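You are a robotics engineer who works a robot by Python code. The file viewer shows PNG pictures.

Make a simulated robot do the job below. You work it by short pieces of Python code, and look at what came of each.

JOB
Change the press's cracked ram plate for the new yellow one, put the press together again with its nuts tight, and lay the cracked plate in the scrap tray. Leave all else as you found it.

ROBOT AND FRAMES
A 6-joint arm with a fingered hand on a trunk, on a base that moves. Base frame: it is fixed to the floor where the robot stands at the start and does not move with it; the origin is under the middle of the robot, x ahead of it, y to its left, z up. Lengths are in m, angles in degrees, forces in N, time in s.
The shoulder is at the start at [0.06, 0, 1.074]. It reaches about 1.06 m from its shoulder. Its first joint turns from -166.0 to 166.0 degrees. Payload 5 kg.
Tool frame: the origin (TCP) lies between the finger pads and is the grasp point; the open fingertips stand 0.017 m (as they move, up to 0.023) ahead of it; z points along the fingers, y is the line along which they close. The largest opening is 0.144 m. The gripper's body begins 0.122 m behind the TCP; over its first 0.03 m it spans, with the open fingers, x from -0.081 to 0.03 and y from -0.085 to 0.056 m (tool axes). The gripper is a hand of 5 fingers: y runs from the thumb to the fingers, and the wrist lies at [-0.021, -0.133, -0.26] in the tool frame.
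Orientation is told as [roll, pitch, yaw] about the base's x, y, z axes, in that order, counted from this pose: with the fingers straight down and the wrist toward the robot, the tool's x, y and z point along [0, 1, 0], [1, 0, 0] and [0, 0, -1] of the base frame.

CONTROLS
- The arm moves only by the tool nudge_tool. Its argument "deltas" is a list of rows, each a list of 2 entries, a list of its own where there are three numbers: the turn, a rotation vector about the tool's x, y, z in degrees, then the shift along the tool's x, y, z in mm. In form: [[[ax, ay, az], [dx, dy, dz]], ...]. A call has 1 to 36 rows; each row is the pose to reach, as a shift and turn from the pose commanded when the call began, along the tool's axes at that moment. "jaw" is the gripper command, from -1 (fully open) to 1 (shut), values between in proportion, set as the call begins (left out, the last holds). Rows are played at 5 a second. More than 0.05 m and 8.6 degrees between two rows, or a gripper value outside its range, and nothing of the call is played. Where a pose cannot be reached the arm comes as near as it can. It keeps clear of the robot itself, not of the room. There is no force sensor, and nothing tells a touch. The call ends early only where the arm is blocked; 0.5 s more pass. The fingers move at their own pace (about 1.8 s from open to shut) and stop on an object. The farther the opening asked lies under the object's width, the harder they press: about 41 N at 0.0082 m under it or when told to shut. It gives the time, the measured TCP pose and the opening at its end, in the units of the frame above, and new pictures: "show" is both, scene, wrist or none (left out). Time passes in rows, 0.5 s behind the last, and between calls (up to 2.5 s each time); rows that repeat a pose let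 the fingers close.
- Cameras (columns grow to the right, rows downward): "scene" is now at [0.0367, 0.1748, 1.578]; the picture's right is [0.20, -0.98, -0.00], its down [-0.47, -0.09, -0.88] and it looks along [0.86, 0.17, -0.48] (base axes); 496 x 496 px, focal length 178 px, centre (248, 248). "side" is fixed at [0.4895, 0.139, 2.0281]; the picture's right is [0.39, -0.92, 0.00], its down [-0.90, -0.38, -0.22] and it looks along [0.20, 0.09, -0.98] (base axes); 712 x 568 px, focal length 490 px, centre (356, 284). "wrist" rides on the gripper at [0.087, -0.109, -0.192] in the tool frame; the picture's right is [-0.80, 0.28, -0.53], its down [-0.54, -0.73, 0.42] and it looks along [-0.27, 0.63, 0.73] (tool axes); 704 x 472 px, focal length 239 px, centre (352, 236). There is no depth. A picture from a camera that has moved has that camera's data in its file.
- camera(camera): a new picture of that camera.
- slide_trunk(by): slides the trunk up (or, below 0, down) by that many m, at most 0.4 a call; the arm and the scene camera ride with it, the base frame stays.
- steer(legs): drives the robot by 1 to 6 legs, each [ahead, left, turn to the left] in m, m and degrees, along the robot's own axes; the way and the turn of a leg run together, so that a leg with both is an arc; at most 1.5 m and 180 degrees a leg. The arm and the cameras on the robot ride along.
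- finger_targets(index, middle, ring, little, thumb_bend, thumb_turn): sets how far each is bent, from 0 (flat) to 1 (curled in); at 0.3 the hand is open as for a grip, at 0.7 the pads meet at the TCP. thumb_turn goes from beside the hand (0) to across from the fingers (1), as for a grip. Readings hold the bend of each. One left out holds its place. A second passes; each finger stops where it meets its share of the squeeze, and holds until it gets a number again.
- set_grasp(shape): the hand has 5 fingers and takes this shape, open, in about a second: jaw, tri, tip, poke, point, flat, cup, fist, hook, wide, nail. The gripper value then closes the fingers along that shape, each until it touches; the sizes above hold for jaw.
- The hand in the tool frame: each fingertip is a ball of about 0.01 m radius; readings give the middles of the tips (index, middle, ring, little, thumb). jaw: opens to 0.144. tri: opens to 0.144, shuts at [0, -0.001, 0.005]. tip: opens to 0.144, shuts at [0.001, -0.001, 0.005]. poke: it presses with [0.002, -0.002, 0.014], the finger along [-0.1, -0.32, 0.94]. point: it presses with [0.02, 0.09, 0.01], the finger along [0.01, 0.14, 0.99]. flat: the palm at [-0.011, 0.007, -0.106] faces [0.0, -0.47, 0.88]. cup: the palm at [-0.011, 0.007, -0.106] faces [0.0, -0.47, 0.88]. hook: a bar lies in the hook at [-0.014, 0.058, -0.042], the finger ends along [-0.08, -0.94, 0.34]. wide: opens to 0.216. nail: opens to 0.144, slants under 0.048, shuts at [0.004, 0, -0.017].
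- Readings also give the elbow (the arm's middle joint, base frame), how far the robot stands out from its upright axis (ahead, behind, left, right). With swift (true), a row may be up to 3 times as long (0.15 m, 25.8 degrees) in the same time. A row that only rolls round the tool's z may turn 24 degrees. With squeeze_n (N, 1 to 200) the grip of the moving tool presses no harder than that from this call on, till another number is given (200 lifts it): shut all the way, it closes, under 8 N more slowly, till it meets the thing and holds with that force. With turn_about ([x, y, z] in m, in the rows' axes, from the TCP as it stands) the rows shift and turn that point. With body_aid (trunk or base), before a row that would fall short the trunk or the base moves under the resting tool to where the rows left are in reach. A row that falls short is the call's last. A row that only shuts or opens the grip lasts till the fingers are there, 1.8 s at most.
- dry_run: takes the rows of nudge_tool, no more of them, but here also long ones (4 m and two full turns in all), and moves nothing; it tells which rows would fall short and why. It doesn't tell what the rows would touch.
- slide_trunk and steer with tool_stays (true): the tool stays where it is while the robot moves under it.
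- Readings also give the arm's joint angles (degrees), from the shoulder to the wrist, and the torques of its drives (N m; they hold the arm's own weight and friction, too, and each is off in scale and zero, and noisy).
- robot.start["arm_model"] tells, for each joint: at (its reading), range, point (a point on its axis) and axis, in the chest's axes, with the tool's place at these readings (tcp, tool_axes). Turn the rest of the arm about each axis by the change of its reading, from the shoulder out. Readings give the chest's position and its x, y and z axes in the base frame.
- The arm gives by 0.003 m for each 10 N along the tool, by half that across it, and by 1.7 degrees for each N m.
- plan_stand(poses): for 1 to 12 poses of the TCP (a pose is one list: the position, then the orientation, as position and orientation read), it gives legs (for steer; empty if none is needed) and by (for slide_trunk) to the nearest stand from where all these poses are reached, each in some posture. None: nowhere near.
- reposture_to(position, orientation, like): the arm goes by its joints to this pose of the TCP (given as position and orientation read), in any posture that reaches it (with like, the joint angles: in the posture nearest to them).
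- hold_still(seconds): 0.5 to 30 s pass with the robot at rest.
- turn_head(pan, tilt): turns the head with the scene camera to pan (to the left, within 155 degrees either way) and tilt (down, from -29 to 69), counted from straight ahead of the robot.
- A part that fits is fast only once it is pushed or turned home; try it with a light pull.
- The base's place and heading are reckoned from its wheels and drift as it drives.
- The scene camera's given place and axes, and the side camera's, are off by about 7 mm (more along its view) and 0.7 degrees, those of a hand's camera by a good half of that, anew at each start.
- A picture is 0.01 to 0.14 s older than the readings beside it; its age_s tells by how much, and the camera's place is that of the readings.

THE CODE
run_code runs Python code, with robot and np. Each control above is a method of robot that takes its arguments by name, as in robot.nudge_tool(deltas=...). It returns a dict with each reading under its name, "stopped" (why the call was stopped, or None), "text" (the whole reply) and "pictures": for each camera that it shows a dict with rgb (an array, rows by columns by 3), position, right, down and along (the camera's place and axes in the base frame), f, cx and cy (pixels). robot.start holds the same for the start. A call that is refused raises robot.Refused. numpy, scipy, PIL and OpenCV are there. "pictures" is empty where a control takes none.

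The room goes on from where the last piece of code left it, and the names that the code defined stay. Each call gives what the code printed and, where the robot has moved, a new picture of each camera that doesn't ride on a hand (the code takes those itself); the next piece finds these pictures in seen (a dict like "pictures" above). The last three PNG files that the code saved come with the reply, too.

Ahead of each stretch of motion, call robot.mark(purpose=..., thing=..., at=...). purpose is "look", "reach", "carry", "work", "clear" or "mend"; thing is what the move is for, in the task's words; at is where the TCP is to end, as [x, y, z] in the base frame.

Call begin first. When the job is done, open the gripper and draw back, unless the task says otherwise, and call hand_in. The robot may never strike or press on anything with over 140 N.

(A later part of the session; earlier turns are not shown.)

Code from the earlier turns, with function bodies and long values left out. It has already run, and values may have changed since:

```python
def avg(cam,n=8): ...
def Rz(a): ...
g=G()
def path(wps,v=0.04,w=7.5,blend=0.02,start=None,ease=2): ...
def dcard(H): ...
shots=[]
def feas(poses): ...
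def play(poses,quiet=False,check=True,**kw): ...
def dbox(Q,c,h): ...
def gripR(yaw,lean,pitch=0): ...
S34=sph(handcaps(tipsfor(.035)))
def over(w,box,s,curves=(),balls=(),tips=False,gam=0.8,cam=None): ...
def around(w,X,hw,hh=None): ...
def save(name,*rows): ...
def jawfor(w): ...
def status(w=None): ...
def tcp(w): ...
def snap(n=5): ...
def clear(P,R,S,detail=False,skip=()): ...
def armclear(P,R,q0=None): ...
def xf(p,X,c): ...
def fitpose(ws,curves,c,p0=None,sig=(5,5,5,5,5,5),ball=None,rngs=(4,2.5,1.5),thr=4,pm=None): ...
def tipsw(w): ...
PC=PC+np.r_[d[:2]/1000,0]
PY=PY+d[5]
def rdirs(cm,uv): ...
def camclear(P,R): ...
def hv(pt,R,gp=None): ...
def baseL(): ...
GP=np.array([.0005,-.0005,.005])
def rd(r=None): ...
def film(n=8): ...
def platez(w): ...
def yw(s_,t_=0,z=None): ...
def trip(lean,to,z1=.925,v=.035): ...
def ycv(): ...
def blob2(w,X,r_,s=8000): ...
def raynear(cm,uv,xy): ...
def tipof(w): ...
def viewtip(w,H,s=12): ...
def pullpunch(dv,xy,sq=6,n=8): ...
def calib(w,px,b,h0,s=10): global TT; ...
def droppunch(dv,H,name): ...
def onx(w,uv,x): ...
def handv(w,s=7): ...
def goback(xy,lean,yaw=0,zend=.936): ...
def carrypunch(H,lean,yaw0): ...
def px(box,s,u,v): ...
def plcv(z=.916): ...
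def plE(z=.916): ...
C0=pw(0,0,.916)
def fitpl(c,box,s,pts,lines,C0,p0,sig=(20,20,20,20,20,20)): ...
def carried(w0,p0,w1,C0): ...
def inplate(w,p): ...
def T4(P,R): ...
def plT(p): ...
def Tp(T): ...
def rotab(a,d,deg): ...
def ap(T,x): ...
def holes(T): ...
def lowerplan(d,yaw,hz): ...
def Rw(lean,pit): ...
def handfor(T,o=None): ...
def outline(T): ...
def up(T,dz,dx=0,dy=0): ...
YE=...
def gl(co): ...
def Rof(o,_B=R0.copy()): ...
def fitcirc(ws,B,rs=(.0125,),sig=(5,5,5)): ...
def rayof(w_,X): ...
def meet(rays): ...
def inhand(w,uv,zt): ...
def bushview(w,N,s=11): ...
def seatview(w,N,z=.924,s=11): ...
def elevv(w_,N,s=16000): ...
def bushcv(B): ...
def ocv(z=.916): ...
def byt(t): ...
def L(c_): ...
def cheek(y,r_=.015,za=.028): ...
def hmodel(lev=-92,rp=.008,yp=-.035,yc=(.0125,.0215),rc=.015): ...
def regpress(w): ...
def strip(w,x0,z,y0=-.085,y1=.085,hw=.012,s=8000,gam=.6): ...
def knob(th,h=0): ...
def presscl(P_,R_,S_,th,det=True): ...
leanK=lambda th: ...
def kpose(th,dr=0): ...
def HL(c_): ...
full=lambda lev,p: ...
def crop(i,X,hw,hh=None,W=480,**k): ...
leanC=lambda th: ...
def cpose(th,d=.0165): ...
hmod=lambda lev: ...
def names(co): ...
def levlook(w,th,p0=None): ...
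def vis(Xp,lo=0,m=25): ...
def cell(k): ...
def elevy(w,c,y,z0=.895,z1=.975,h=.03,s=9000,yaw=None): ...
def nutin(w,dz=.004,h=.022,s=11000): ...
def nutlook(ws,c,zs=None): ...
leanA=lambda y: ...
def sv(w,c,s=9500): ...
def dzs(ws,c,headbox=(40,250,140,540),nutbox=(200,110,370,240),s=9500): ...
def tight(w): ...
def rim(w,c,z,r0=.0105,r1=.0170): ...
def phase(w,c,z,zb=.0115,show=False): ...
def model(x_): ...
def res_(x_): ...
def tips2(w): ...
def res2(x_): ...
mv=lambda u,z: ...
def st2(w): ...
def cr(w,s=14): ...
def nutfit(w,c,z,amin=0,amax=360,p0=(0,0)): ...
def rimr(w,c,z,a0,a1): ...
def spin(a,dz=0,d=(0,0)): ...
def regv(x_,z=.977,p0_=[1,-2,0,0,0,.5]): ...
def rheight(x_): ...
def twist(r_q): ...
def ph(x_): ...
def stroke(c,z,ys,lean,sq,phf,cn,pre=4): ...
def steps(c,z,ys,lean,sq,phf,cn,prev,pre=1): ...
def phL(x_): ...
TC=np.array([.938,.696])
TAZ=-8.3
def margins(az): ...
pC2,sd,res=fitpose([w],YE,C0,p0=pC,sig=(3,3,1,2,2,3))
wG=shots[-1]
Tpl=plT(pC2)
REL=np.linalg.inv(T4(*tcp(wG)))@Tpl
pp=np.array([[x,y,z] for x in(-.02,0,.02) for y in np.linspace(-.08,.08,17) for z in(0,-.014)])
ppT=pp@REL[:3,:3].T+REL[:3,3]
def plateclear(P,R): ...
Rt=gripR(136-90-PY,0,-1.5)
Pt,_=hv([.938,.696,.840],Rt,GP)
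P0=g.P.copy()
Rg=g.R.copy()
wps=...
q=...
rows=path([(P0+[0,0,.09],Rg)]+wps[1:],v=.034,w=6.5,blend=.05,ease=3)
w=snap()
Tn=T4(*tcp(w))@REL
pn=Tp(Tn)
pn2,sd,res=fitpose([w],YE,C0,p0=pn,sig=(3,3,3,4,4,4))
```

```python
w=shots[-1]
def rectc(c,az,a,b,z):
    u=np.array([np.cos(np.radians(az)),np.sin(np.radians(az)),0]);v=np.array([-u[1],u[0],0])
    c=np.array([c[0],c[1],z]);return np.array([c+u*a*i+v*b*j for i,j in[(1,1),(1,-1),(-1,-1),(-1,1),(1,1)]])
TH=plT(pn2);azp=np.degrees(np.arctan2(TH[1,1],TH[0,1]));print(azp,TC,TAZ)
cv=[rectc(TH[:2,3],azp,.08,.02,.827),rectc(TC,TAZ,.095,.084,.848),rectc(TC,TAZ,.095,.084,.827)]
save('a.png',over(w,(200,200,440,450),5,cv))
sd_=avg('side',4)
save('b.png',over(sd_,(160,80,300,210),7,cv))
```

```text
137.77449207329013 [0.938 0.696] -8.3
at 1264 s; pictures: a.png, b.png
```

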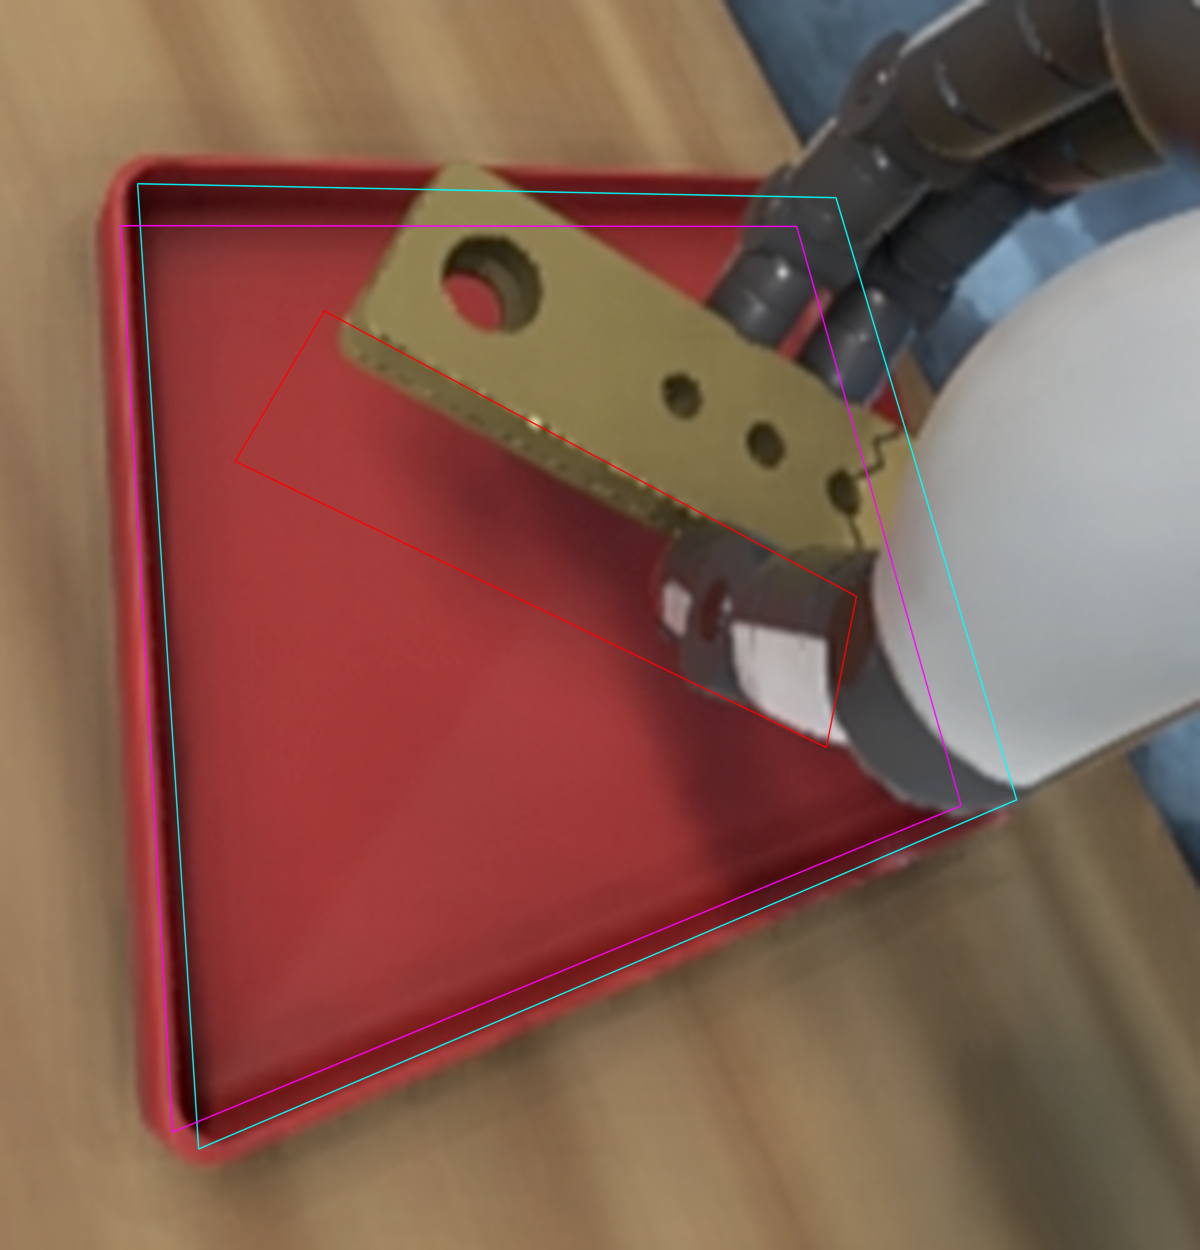

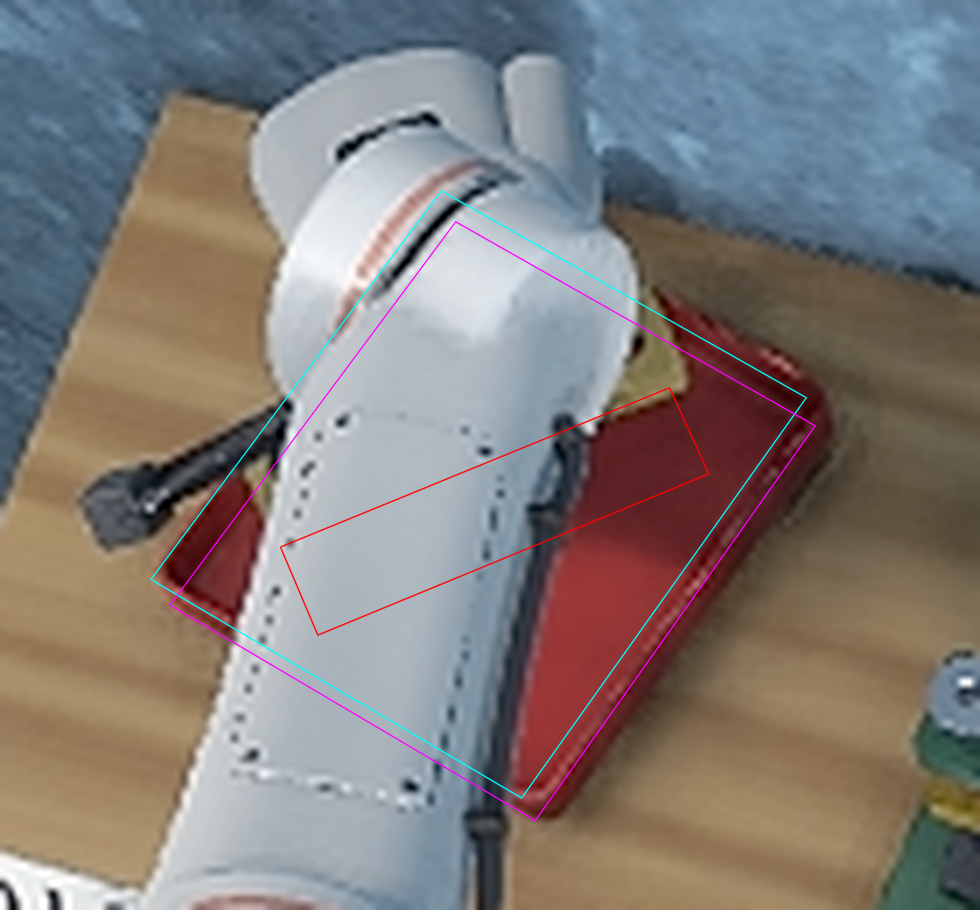

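```python
Pf=g.P+[-.001,0,-.0645]
print(armclear(Pf,Rt),camclear(Pf,Rt))
rows=path([(Pf+[0,0,.004],Rt)],v=.014,ease=2)+[(Pf+[0,0,.002],Rt),(Pf,Rt)]
play(rows)
w=snap();status(w)
Tn=T4(*tcp(w))@REL
pn=Tp(Tn)
pn2,sd,res=fitpose([w],YE,C0,p0=pn,sig=(3,3,3,4,4,4));print(pn2.round(2),sd.round(2),res)
print(inplate(w,pn2)[[0,1,4]],plT(pn2).round(4))
save('a.png',over(w,(200,170,460,420),5,[xf(pn,c_,C0) for c_ in YE],tips=False))
```

```text
(0.043, array([-24.9264,  48.7131,   0.    ,  72.1586,  23.7981,  29.9641, -53.4129]), np.float64(0.0)) 0.127
t 1266.2 pos [0.9376 0.6949 0.8426] ori [0.0, -1.5, 45.9] w 0.0365 err mm [-0.5 -1.2 -0.4] deg [ 0.  -0.  -0.1] stop None
err [-0.51  1.09 -1.82] [ 0.05  0.06 -0.11] tips [0.011, 0.0274, 0.0055] [0.0, -0.0274, 0.0032] mid [0.9381 0.6973 0.837 ] dz -0.6 gap 55.5 ang 42.1 tq [0.73, -46.45, -0.29, -25.4, 1.13, -1.51, -0.06]
[ 51.41 299.98 -73.92   1.49   0.65  44.41] [0.64 0.6  1.42 1.2  1.   0.78] 0.1407561659730105
[[ 27.7  10.1  -6. ]
 [ 28.3 -13.   -4.7]
 [-27.4   0.8  -4.8]] [[ 0.6741 -0.7384  0.0198  0.9378]
 [ 0.7386  0.6738 -0.0193  0.6972]
 [ 0.0009  0.0276  0.9996  0.8421]
 [ 0.      0.      0.      1.    ]]
at 1266 s; pictures: scene, side, a.png
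```

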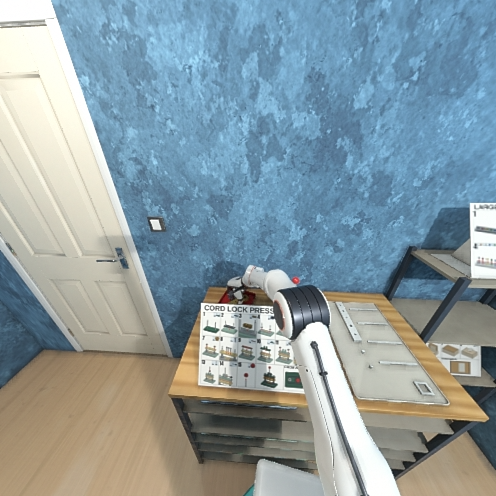

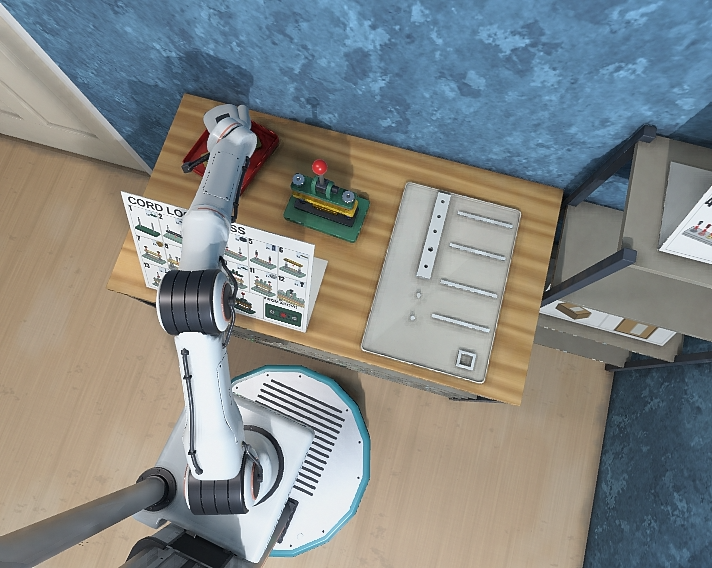

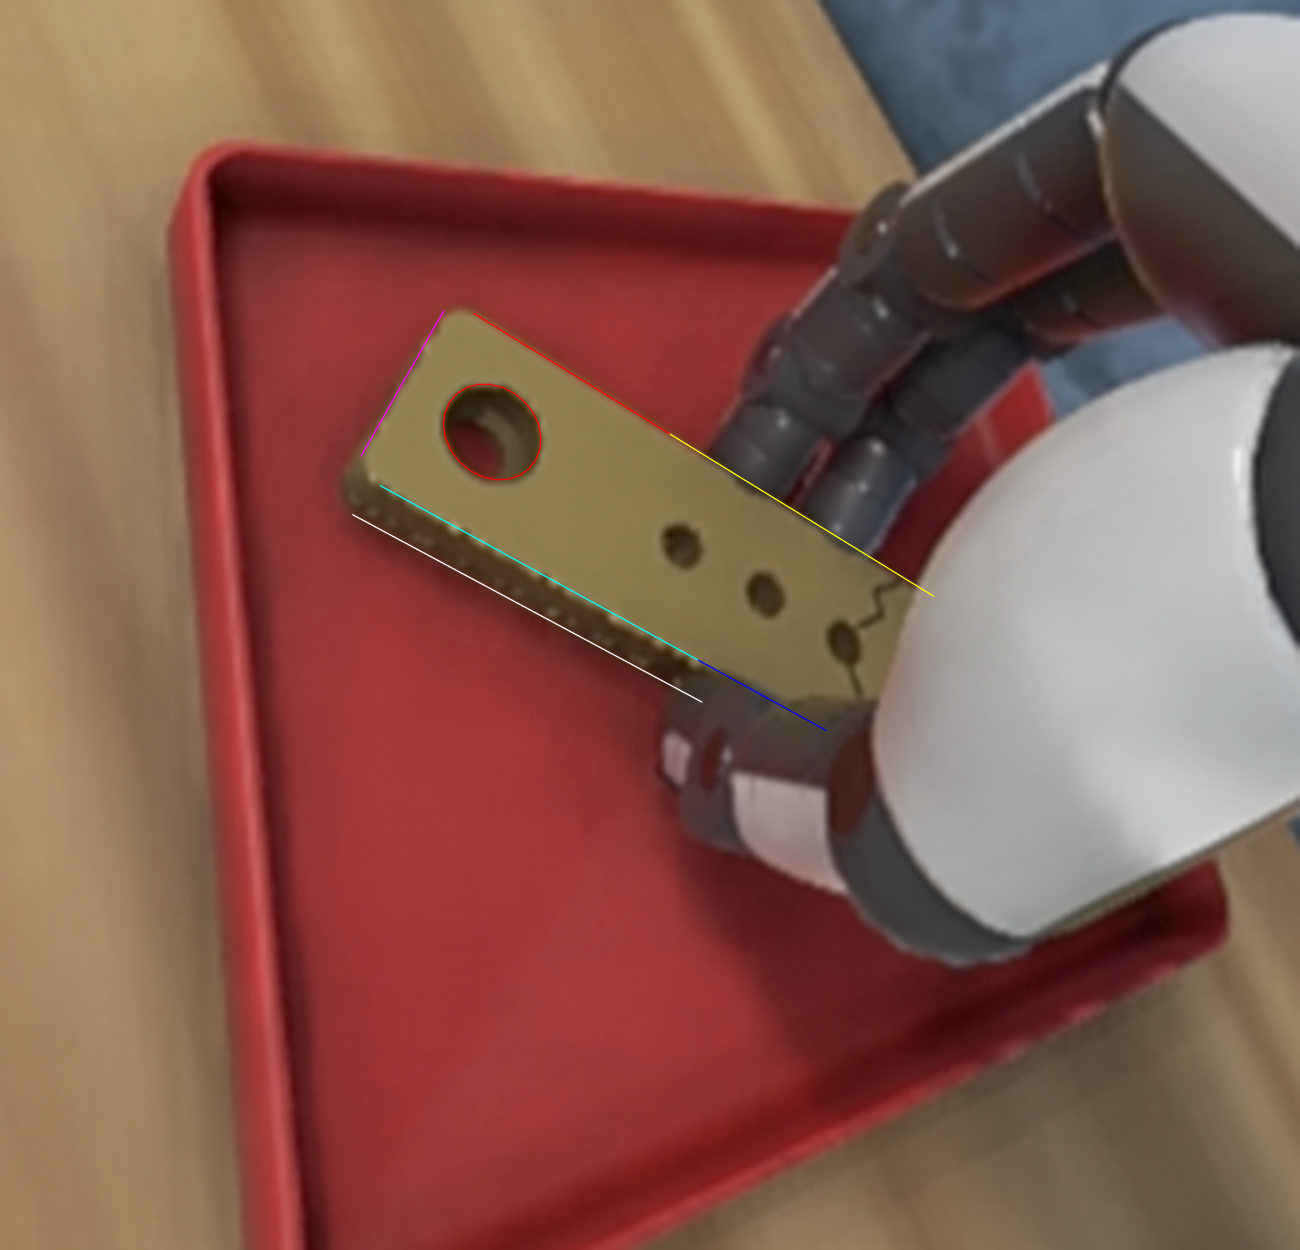

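```python
Pf2=Pf+[0,0,-.0025]
play([(Pf+[0,0,-.0013],Rt),(Pf2,Rt)])
w=snap();status(w)
Tn=T4(*tcp(w))@REL
pn=Tp(Tn)
pn2,sd,res=fitpose([w],YE,C0,p0=pn,sig=(3,3,3,4,4,4));print(pn2.round(2),sd.round(2),res)
print(inplate(w,pn2)[[0,1,4]],plT(pn2).round(4))
save('a.png',over(w,(200,170,460,420),5,[xf(pn,c_,C0) for c_ in YE],tips=False))
```

```text
t 1266.8 pos [0.9379 0.6947 0.8423] ori [-0.1, -1.3, 45.9] w 0.0364 err mm [-0.2 -1.4  1.8] deg [-0.2  0.1 -0.1] stop None
err [-0.2   0.87  0.24] [-0.04  0.11 -0.1 ] tips [0.011, 0.0274, 0.0055] [0.0, -0.0274, 0.0032] mid [0.9384 0.6971 0.8366] dz -0.6 gap 55.5 ang 42.1 tq [1.68, -41.42, -0.69, -22.13, 0.65, -1.35, -0.09]
[ 52.05 300.   -75.12   1.51   0.06  43.98] [0.6  0.56 1.36 1.18 0.93 0.74] 0.1464877538290909
[[ 27.2  10.5  -5.5]
 [ 28.  -12.6  -4.3]
 [-27.9   0.7  -3.7]] [[ 0.6798 -0.7334  0.0106  0.9384]
 [ 0.7334  0.6794 -0.0235  0.6972]
 [ 0.01    0.0237  0.9997  0.8409]
 [ 0.      0.      0.      1.    ]]
at 1267 s; pictures: scene, side, a.png
```

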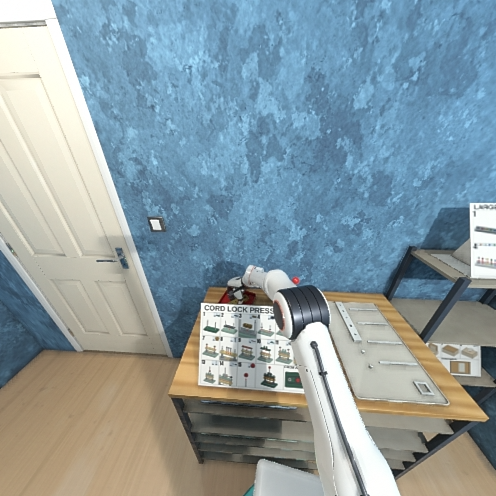

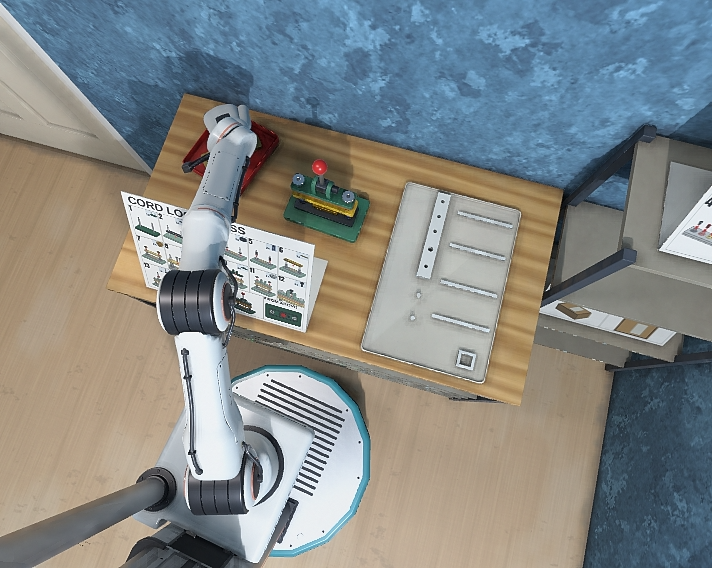

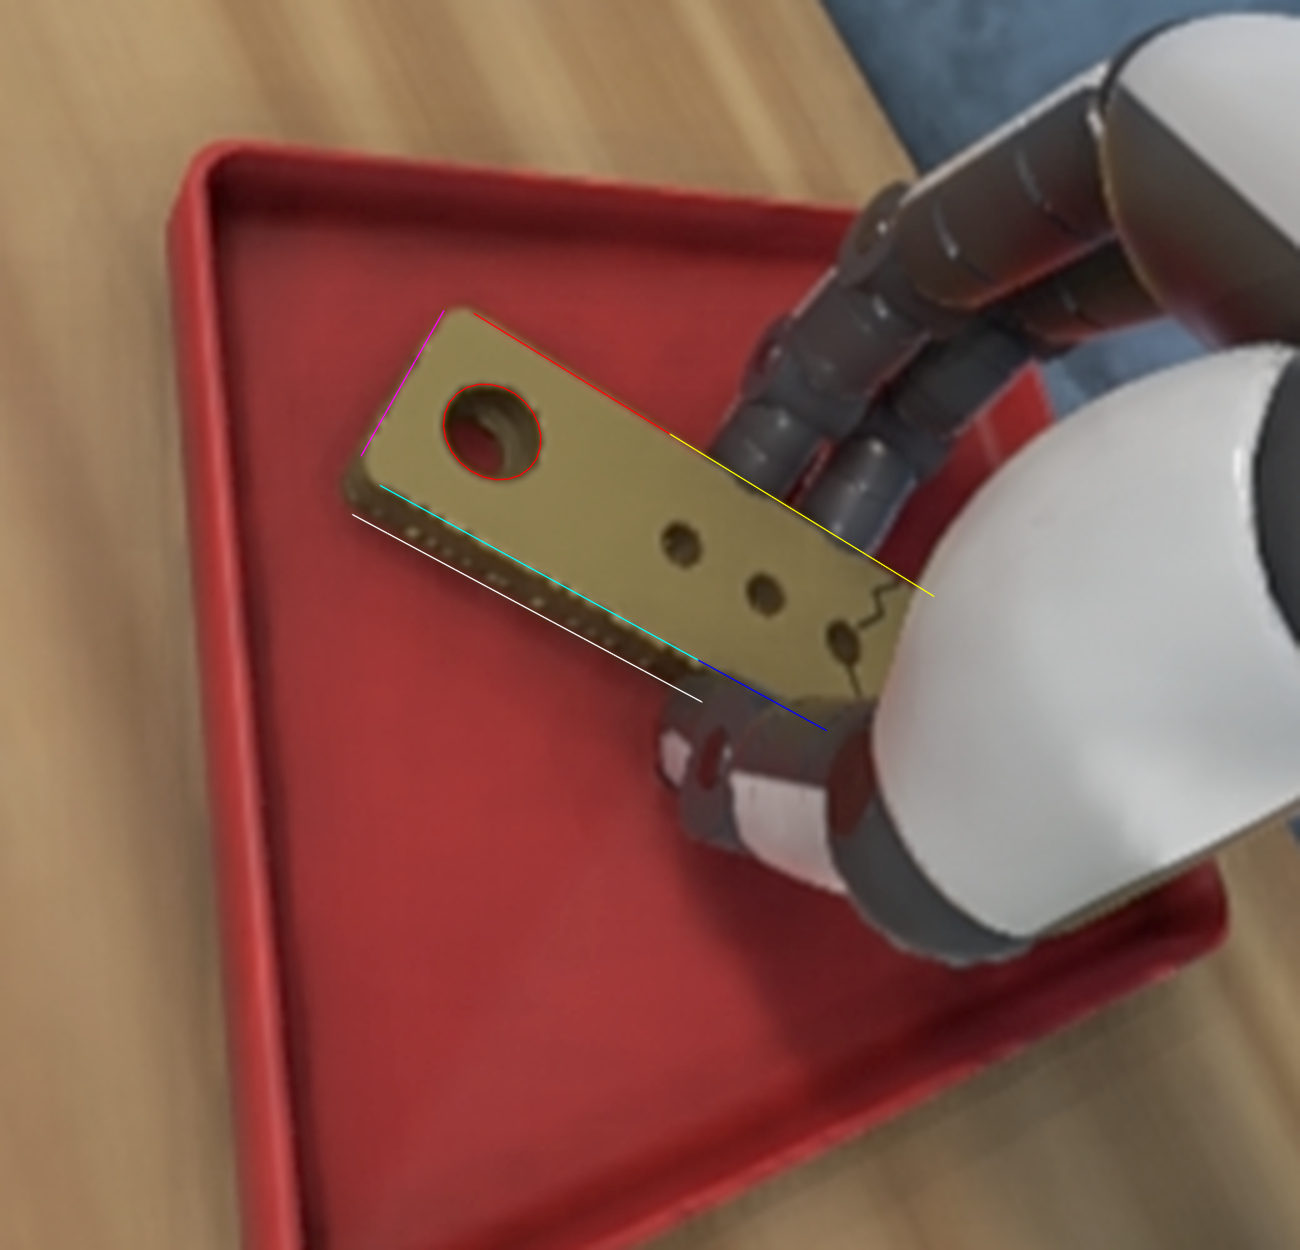

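```python
Pend=np.array([.75,.58,1.22]);Rend=gripR(10-PY,0,-1.5)
Pup=Pf+[0,0,.06]
rows2=path([(Pf+[-.005,-.003,.20],Rt),(np.array([.88,.66,1.18]),gripR(32-PY,0,-1.5)),(Pend,Rend)],v=.04,w=6,blend=.06,start=(Pup,Rt))
q=None;mn=[]
for P_,R_ in rows2:
    a,q,e=armclear(P_,R_,q);mn.append((clear(P_,R_,S34,True,('table',))[0],a,camclear(P_,R_),e))
print(np.min(mn,0),np.max(mn,0),len(rows2))
assert np.min(mn,0)[:3].min()>.06
robot.mark(purpose="clear",thing="cracked plate",at=Pend.tolist())
play([(Pf+[0,0,-.0005],Rt),(Pf+[0,0,.0005],Rt),(Pf+[0,0,.001],Rt),(Pf+[0,0,.001],Rt)]+[(Pf+[0,0,d/1000],Rt) for d in(4,11,22,36,50,60)],jaw=jawfor(.054))
w=snap();status(w)
pF,sd,res=fitpose([w],YE,C0,p0=pn2,sig=(3,3,3,4,4,4));print(pF.round(2),sd.round(2),res,plT(pF).round(4))
save('a.png',over(w,(200,200,440,450),5,[xf(pn2,c_,C0) for c_ in YE]))
assert g.r['opening']>.05 if 'opening' in g.r else True
play(rows2,jaw=-1)
w=snap();status(w)
save('b.png',over(w,(0,0,704,472),2.5))
sd_=avg('side',6)
save('c.png',over(sd_,(160,80,400,260),7))
```

```text
[0.08  0.091 0.115 0.   ] [0.153 0.343 0.328 0.   ] 14
t 1269.3 pos [0.9375 0.6954 0.9016] ori [0.0, -1.5, 46.0] w 0.0542 err mm [-0.6 -0.7 -1.4] deg [ 0.  0. -0.] stop None
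err [-0.37  1.01 -2.5 ] [ 0.01 -0.03 -0.15] tips [0.0124, 0.0376, 0.0064] [0.0008, -0.0383, 0.0033] mid [0.937  0.6972 0.8958] dz -0.8 gap 75.5 ang 42.3 tq [0.46, -45.2, -0.61, -25.39, 0.92, -1.45, -0.06]
[ 51.52 300.87 -76.77   0.87  -0.85  43.83] [0.53 0.49 1.57 1.58 1.06 0.72] 0.12240780847917757 [[ 0.6815 -0.7318 -0.0078  0.9379]
 [ 0.7316  0.6815 -0.0191  0.6981]
 [ 0.0193  0.0073  0.9998  0.8392]
 [ 0.      0.      0.      1.    ]]
t 1272.6 pos [0.7497 0.581  1.219 ] ori [-0.3, -1.5, 10.0] w 0.1377 err mm [-0.3  1.  -1. ] deg [-0.3 -0.1 -0. ] stop None
err [ 1.14  1.45 -0.67] [-0.18 -0.08  0.  ] tips [0.0125, 0.0749, 0.007] [0.0017, -0.0823, 0.0035] mid [0.7492 0.5822 1.2145] dz 1.7 gap 160.8 ang 6.3 tq [0.52, -23.35, -0.75, -26.56, -0.72, -2.02, -0.01]
at 1278 s; pictures: scene, side, a.png, b.png, c.png
```

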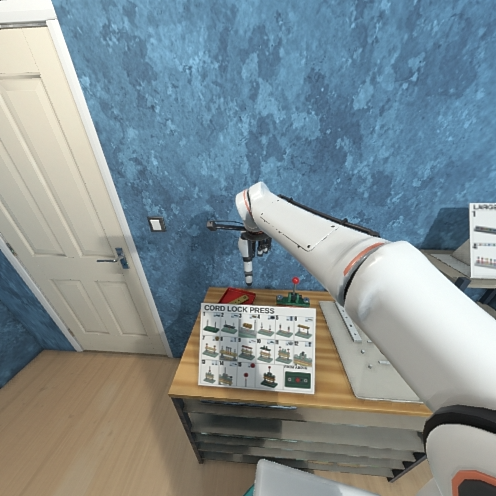

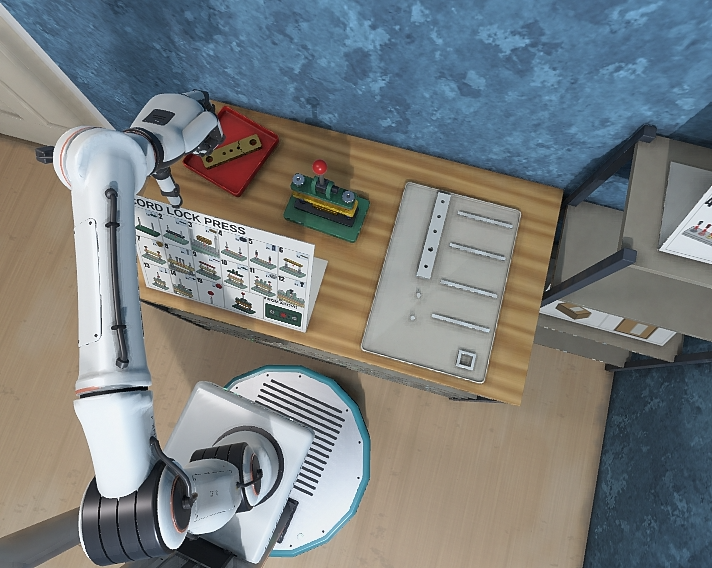

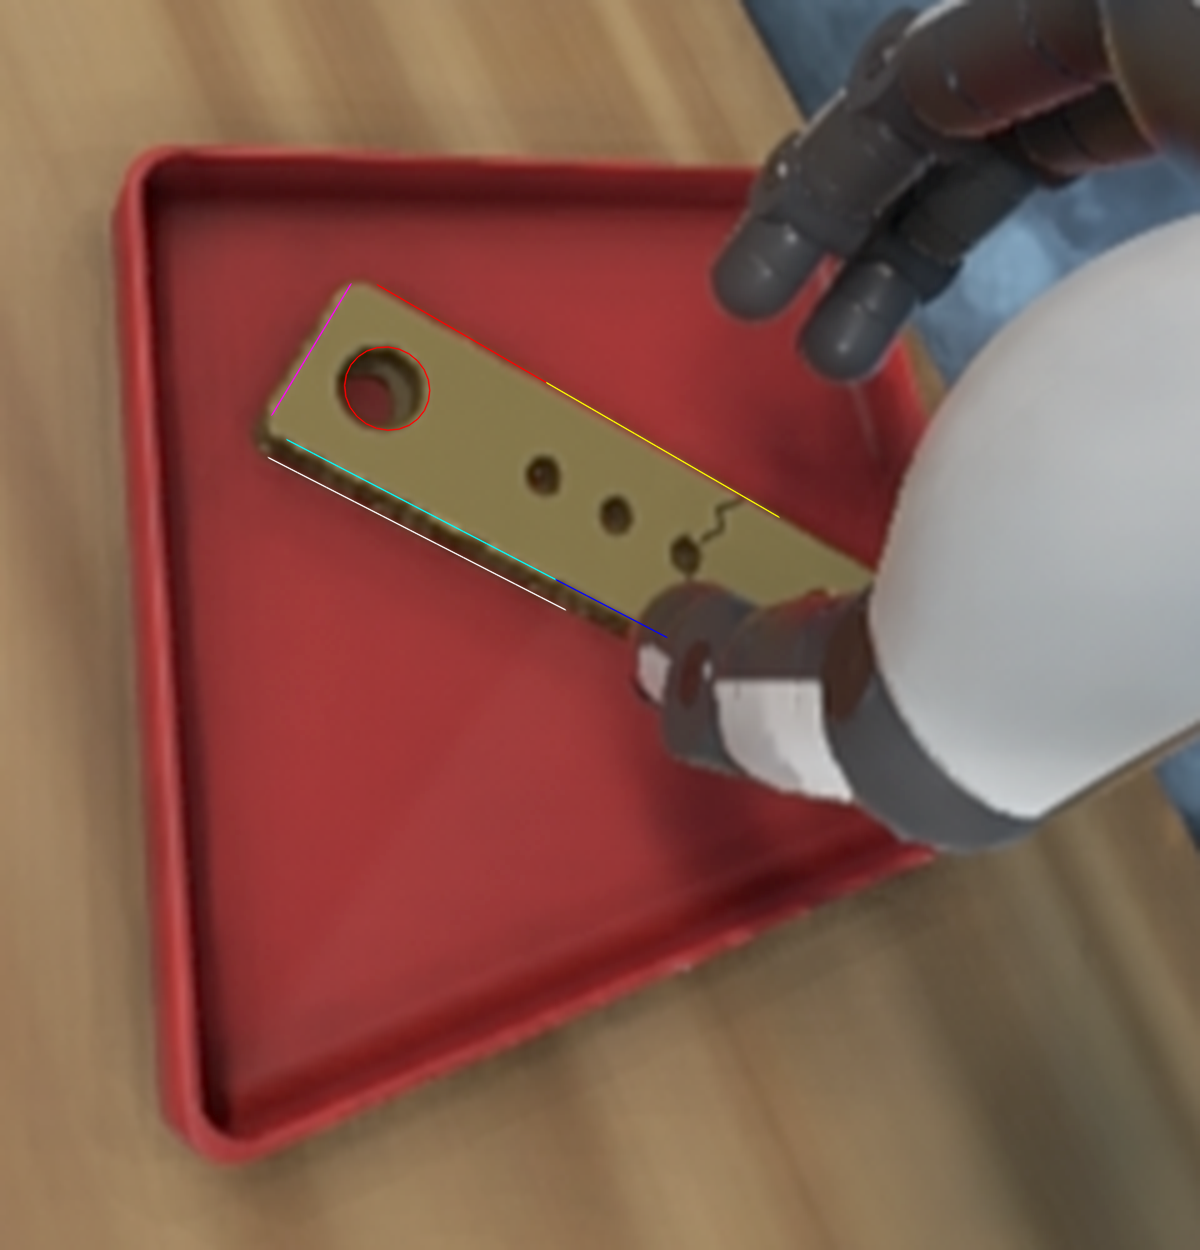

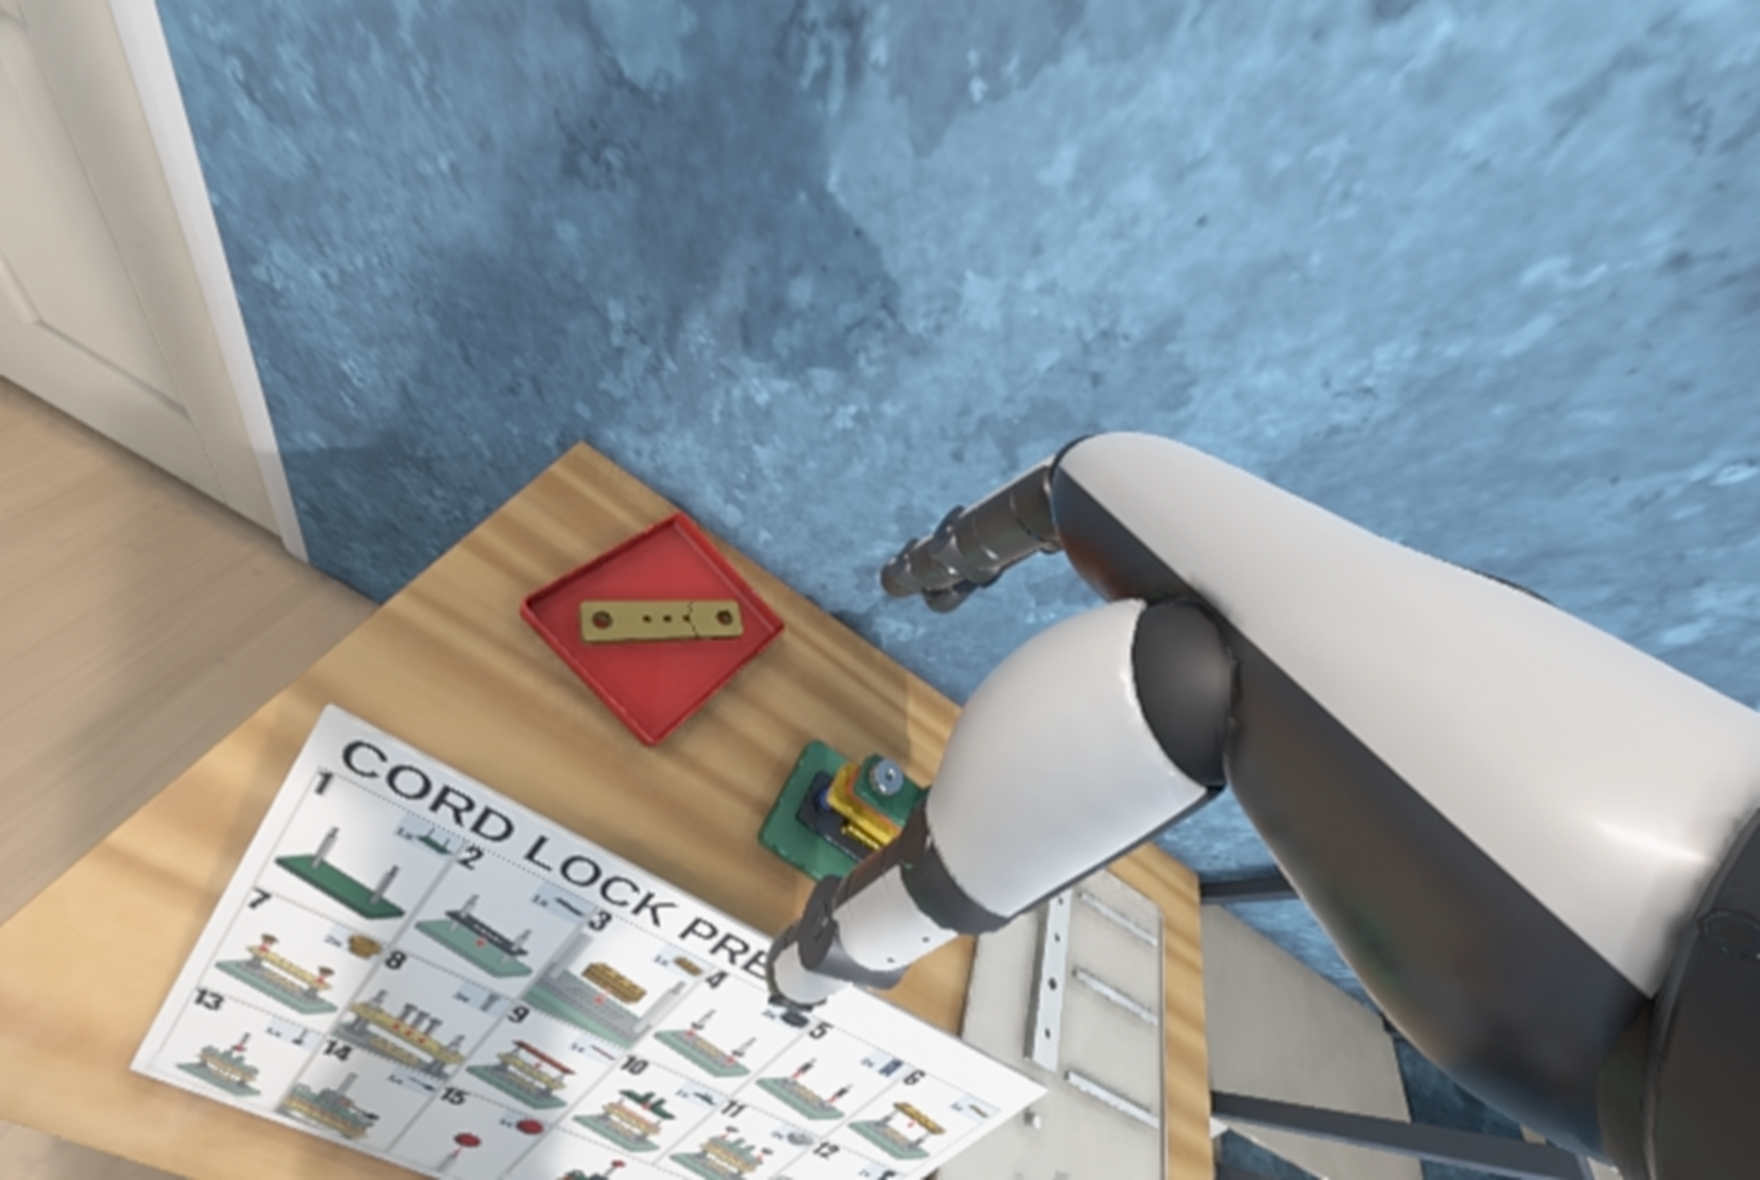

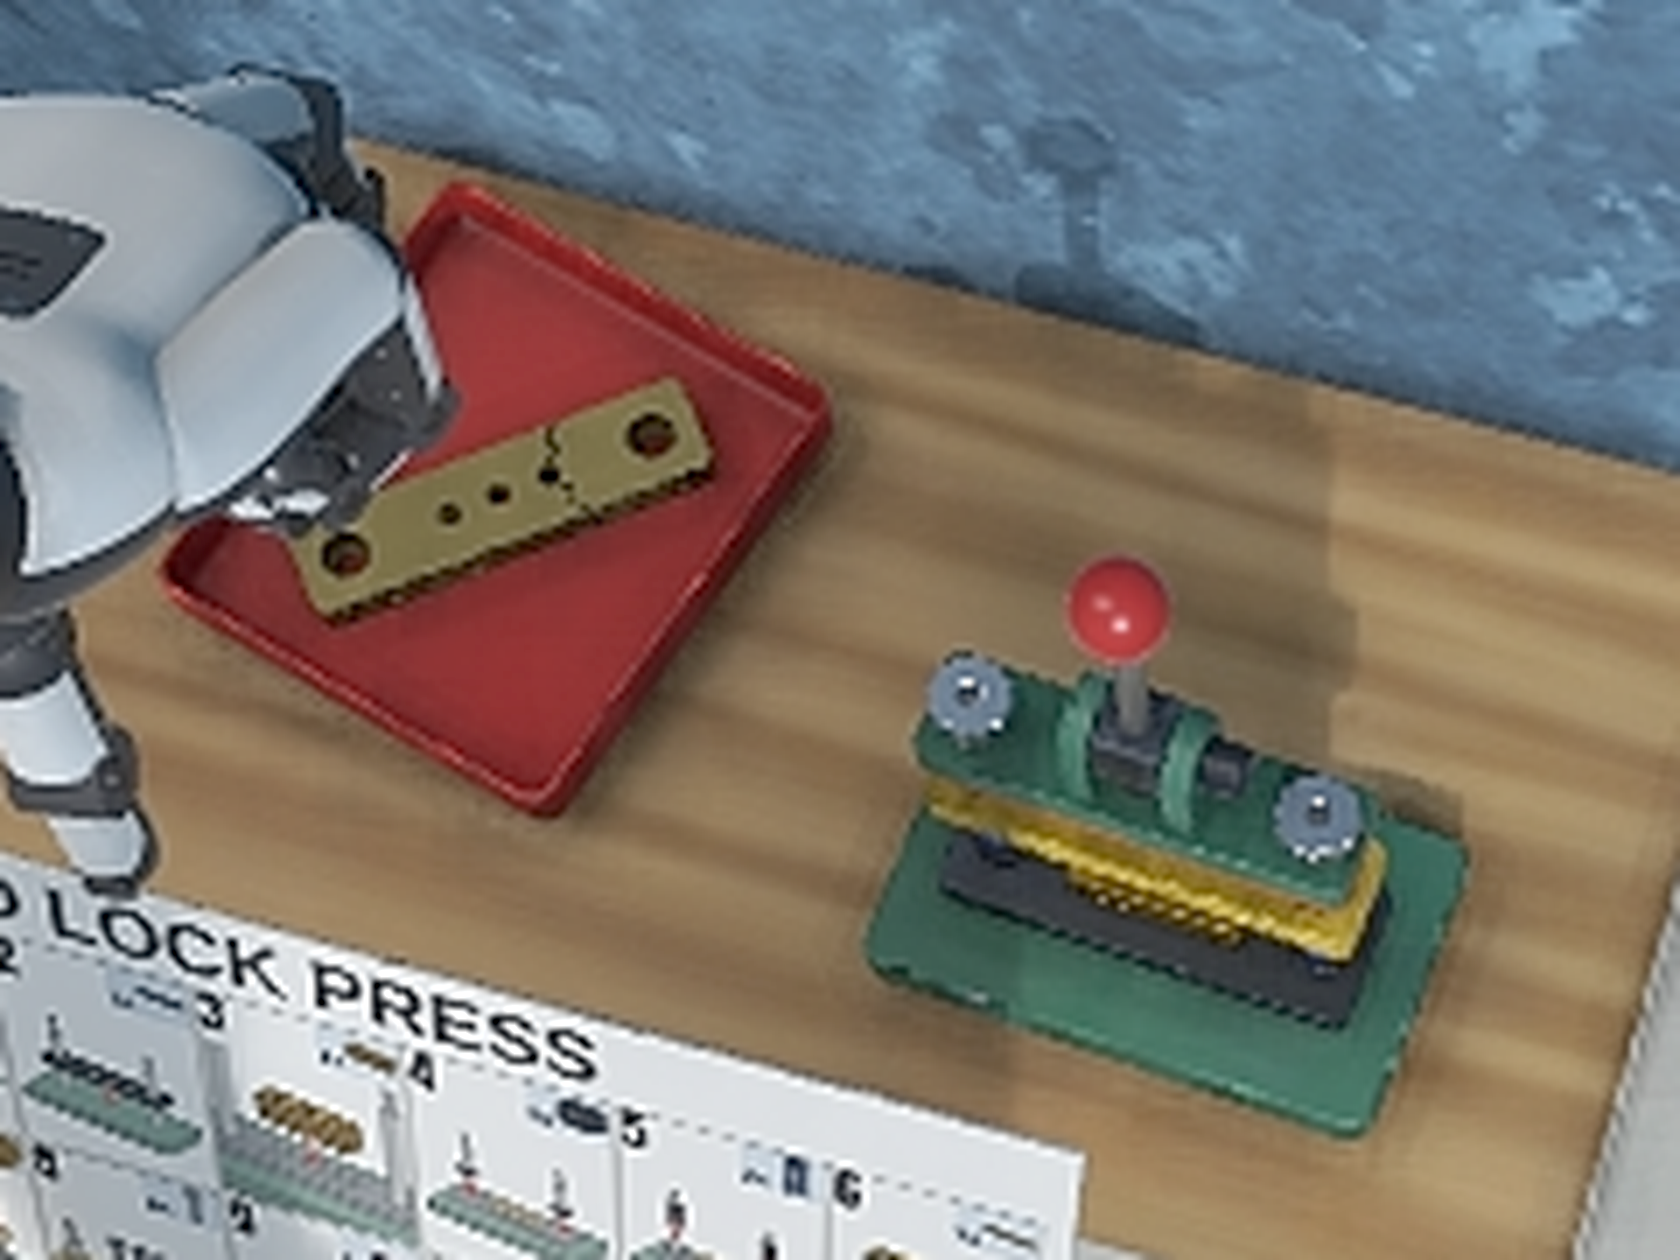

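```python
s0=robot.start['pictures']['side'];s1=avg('side',6)
b=(100,80,580,410)
save('a.png',[over(s0,b,2),over(s1,b,2)])
b=(275,150,380,250)
save('b.png',[over(s0,b,9),over(s1,b,9)])
```

```text
at 1282 s; pictures: a.png, b.png
```

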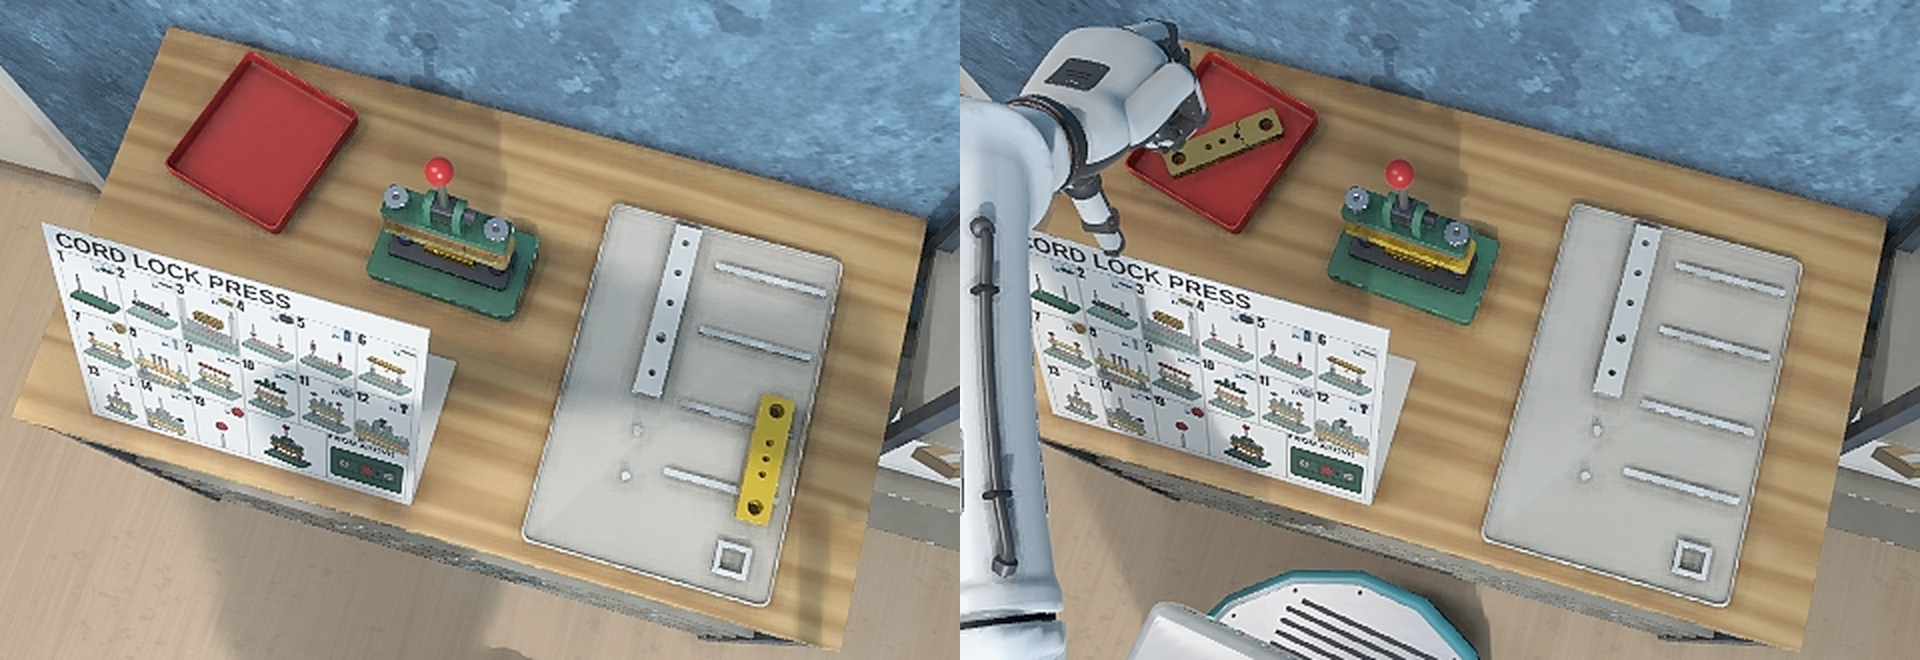

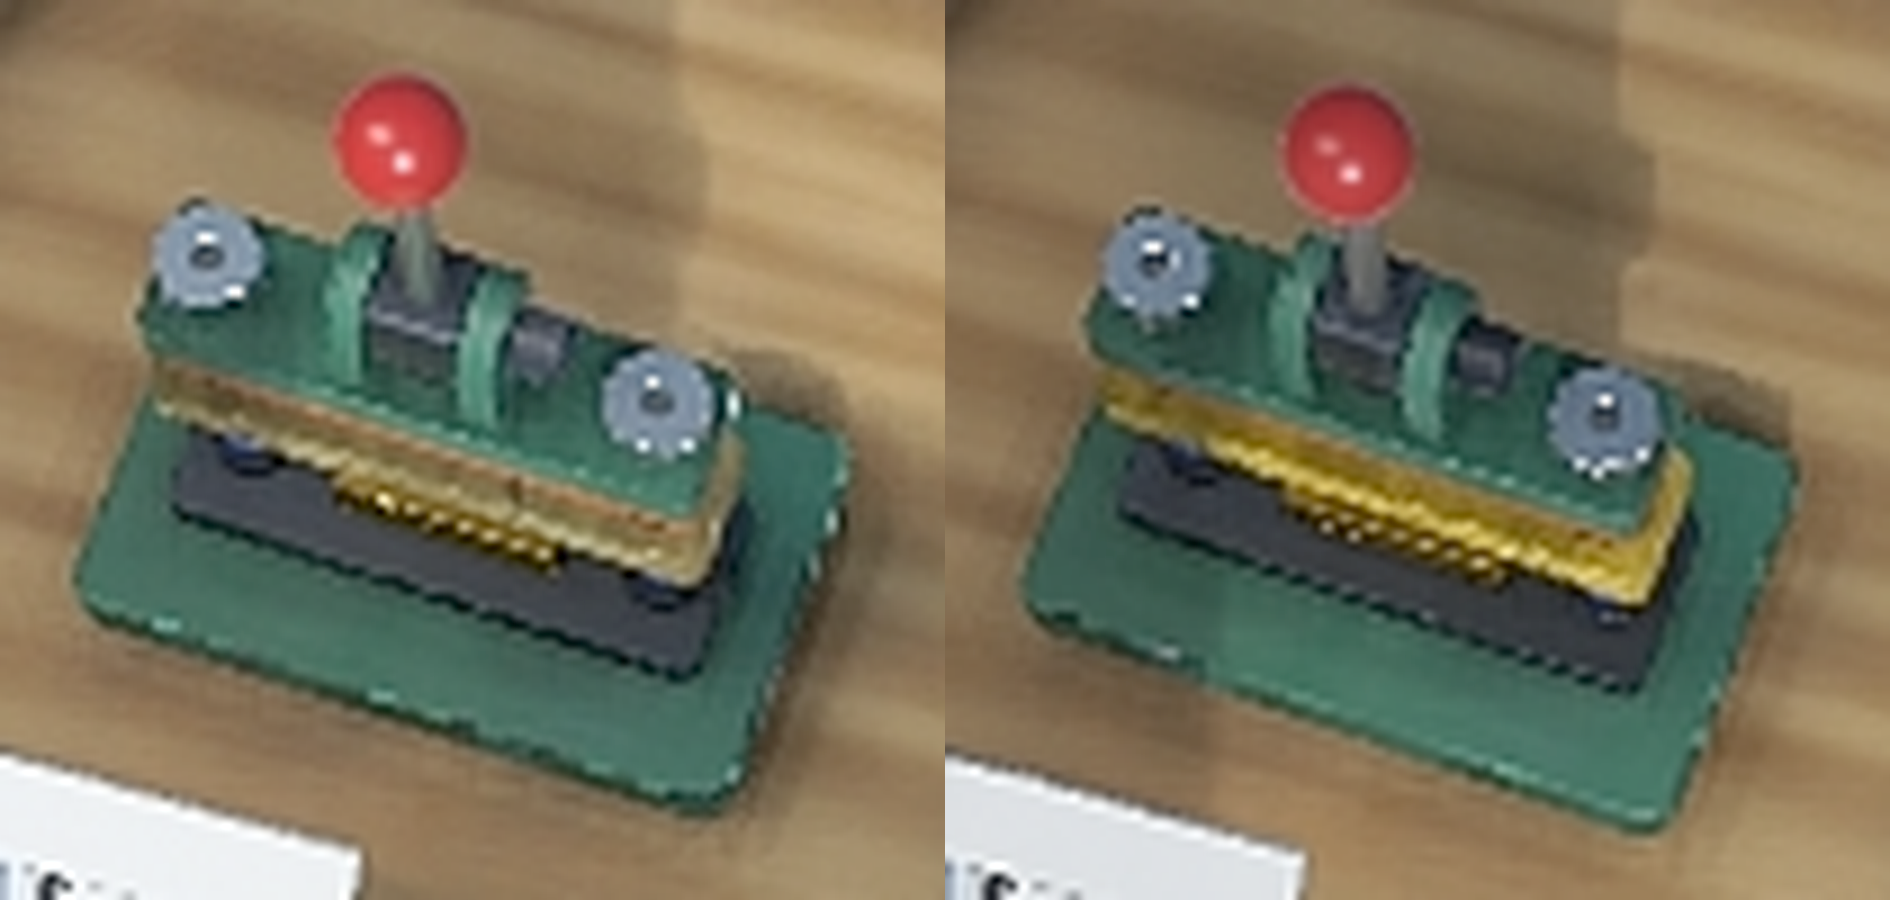

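Request:
hand_in()

```text
Handed in.
```

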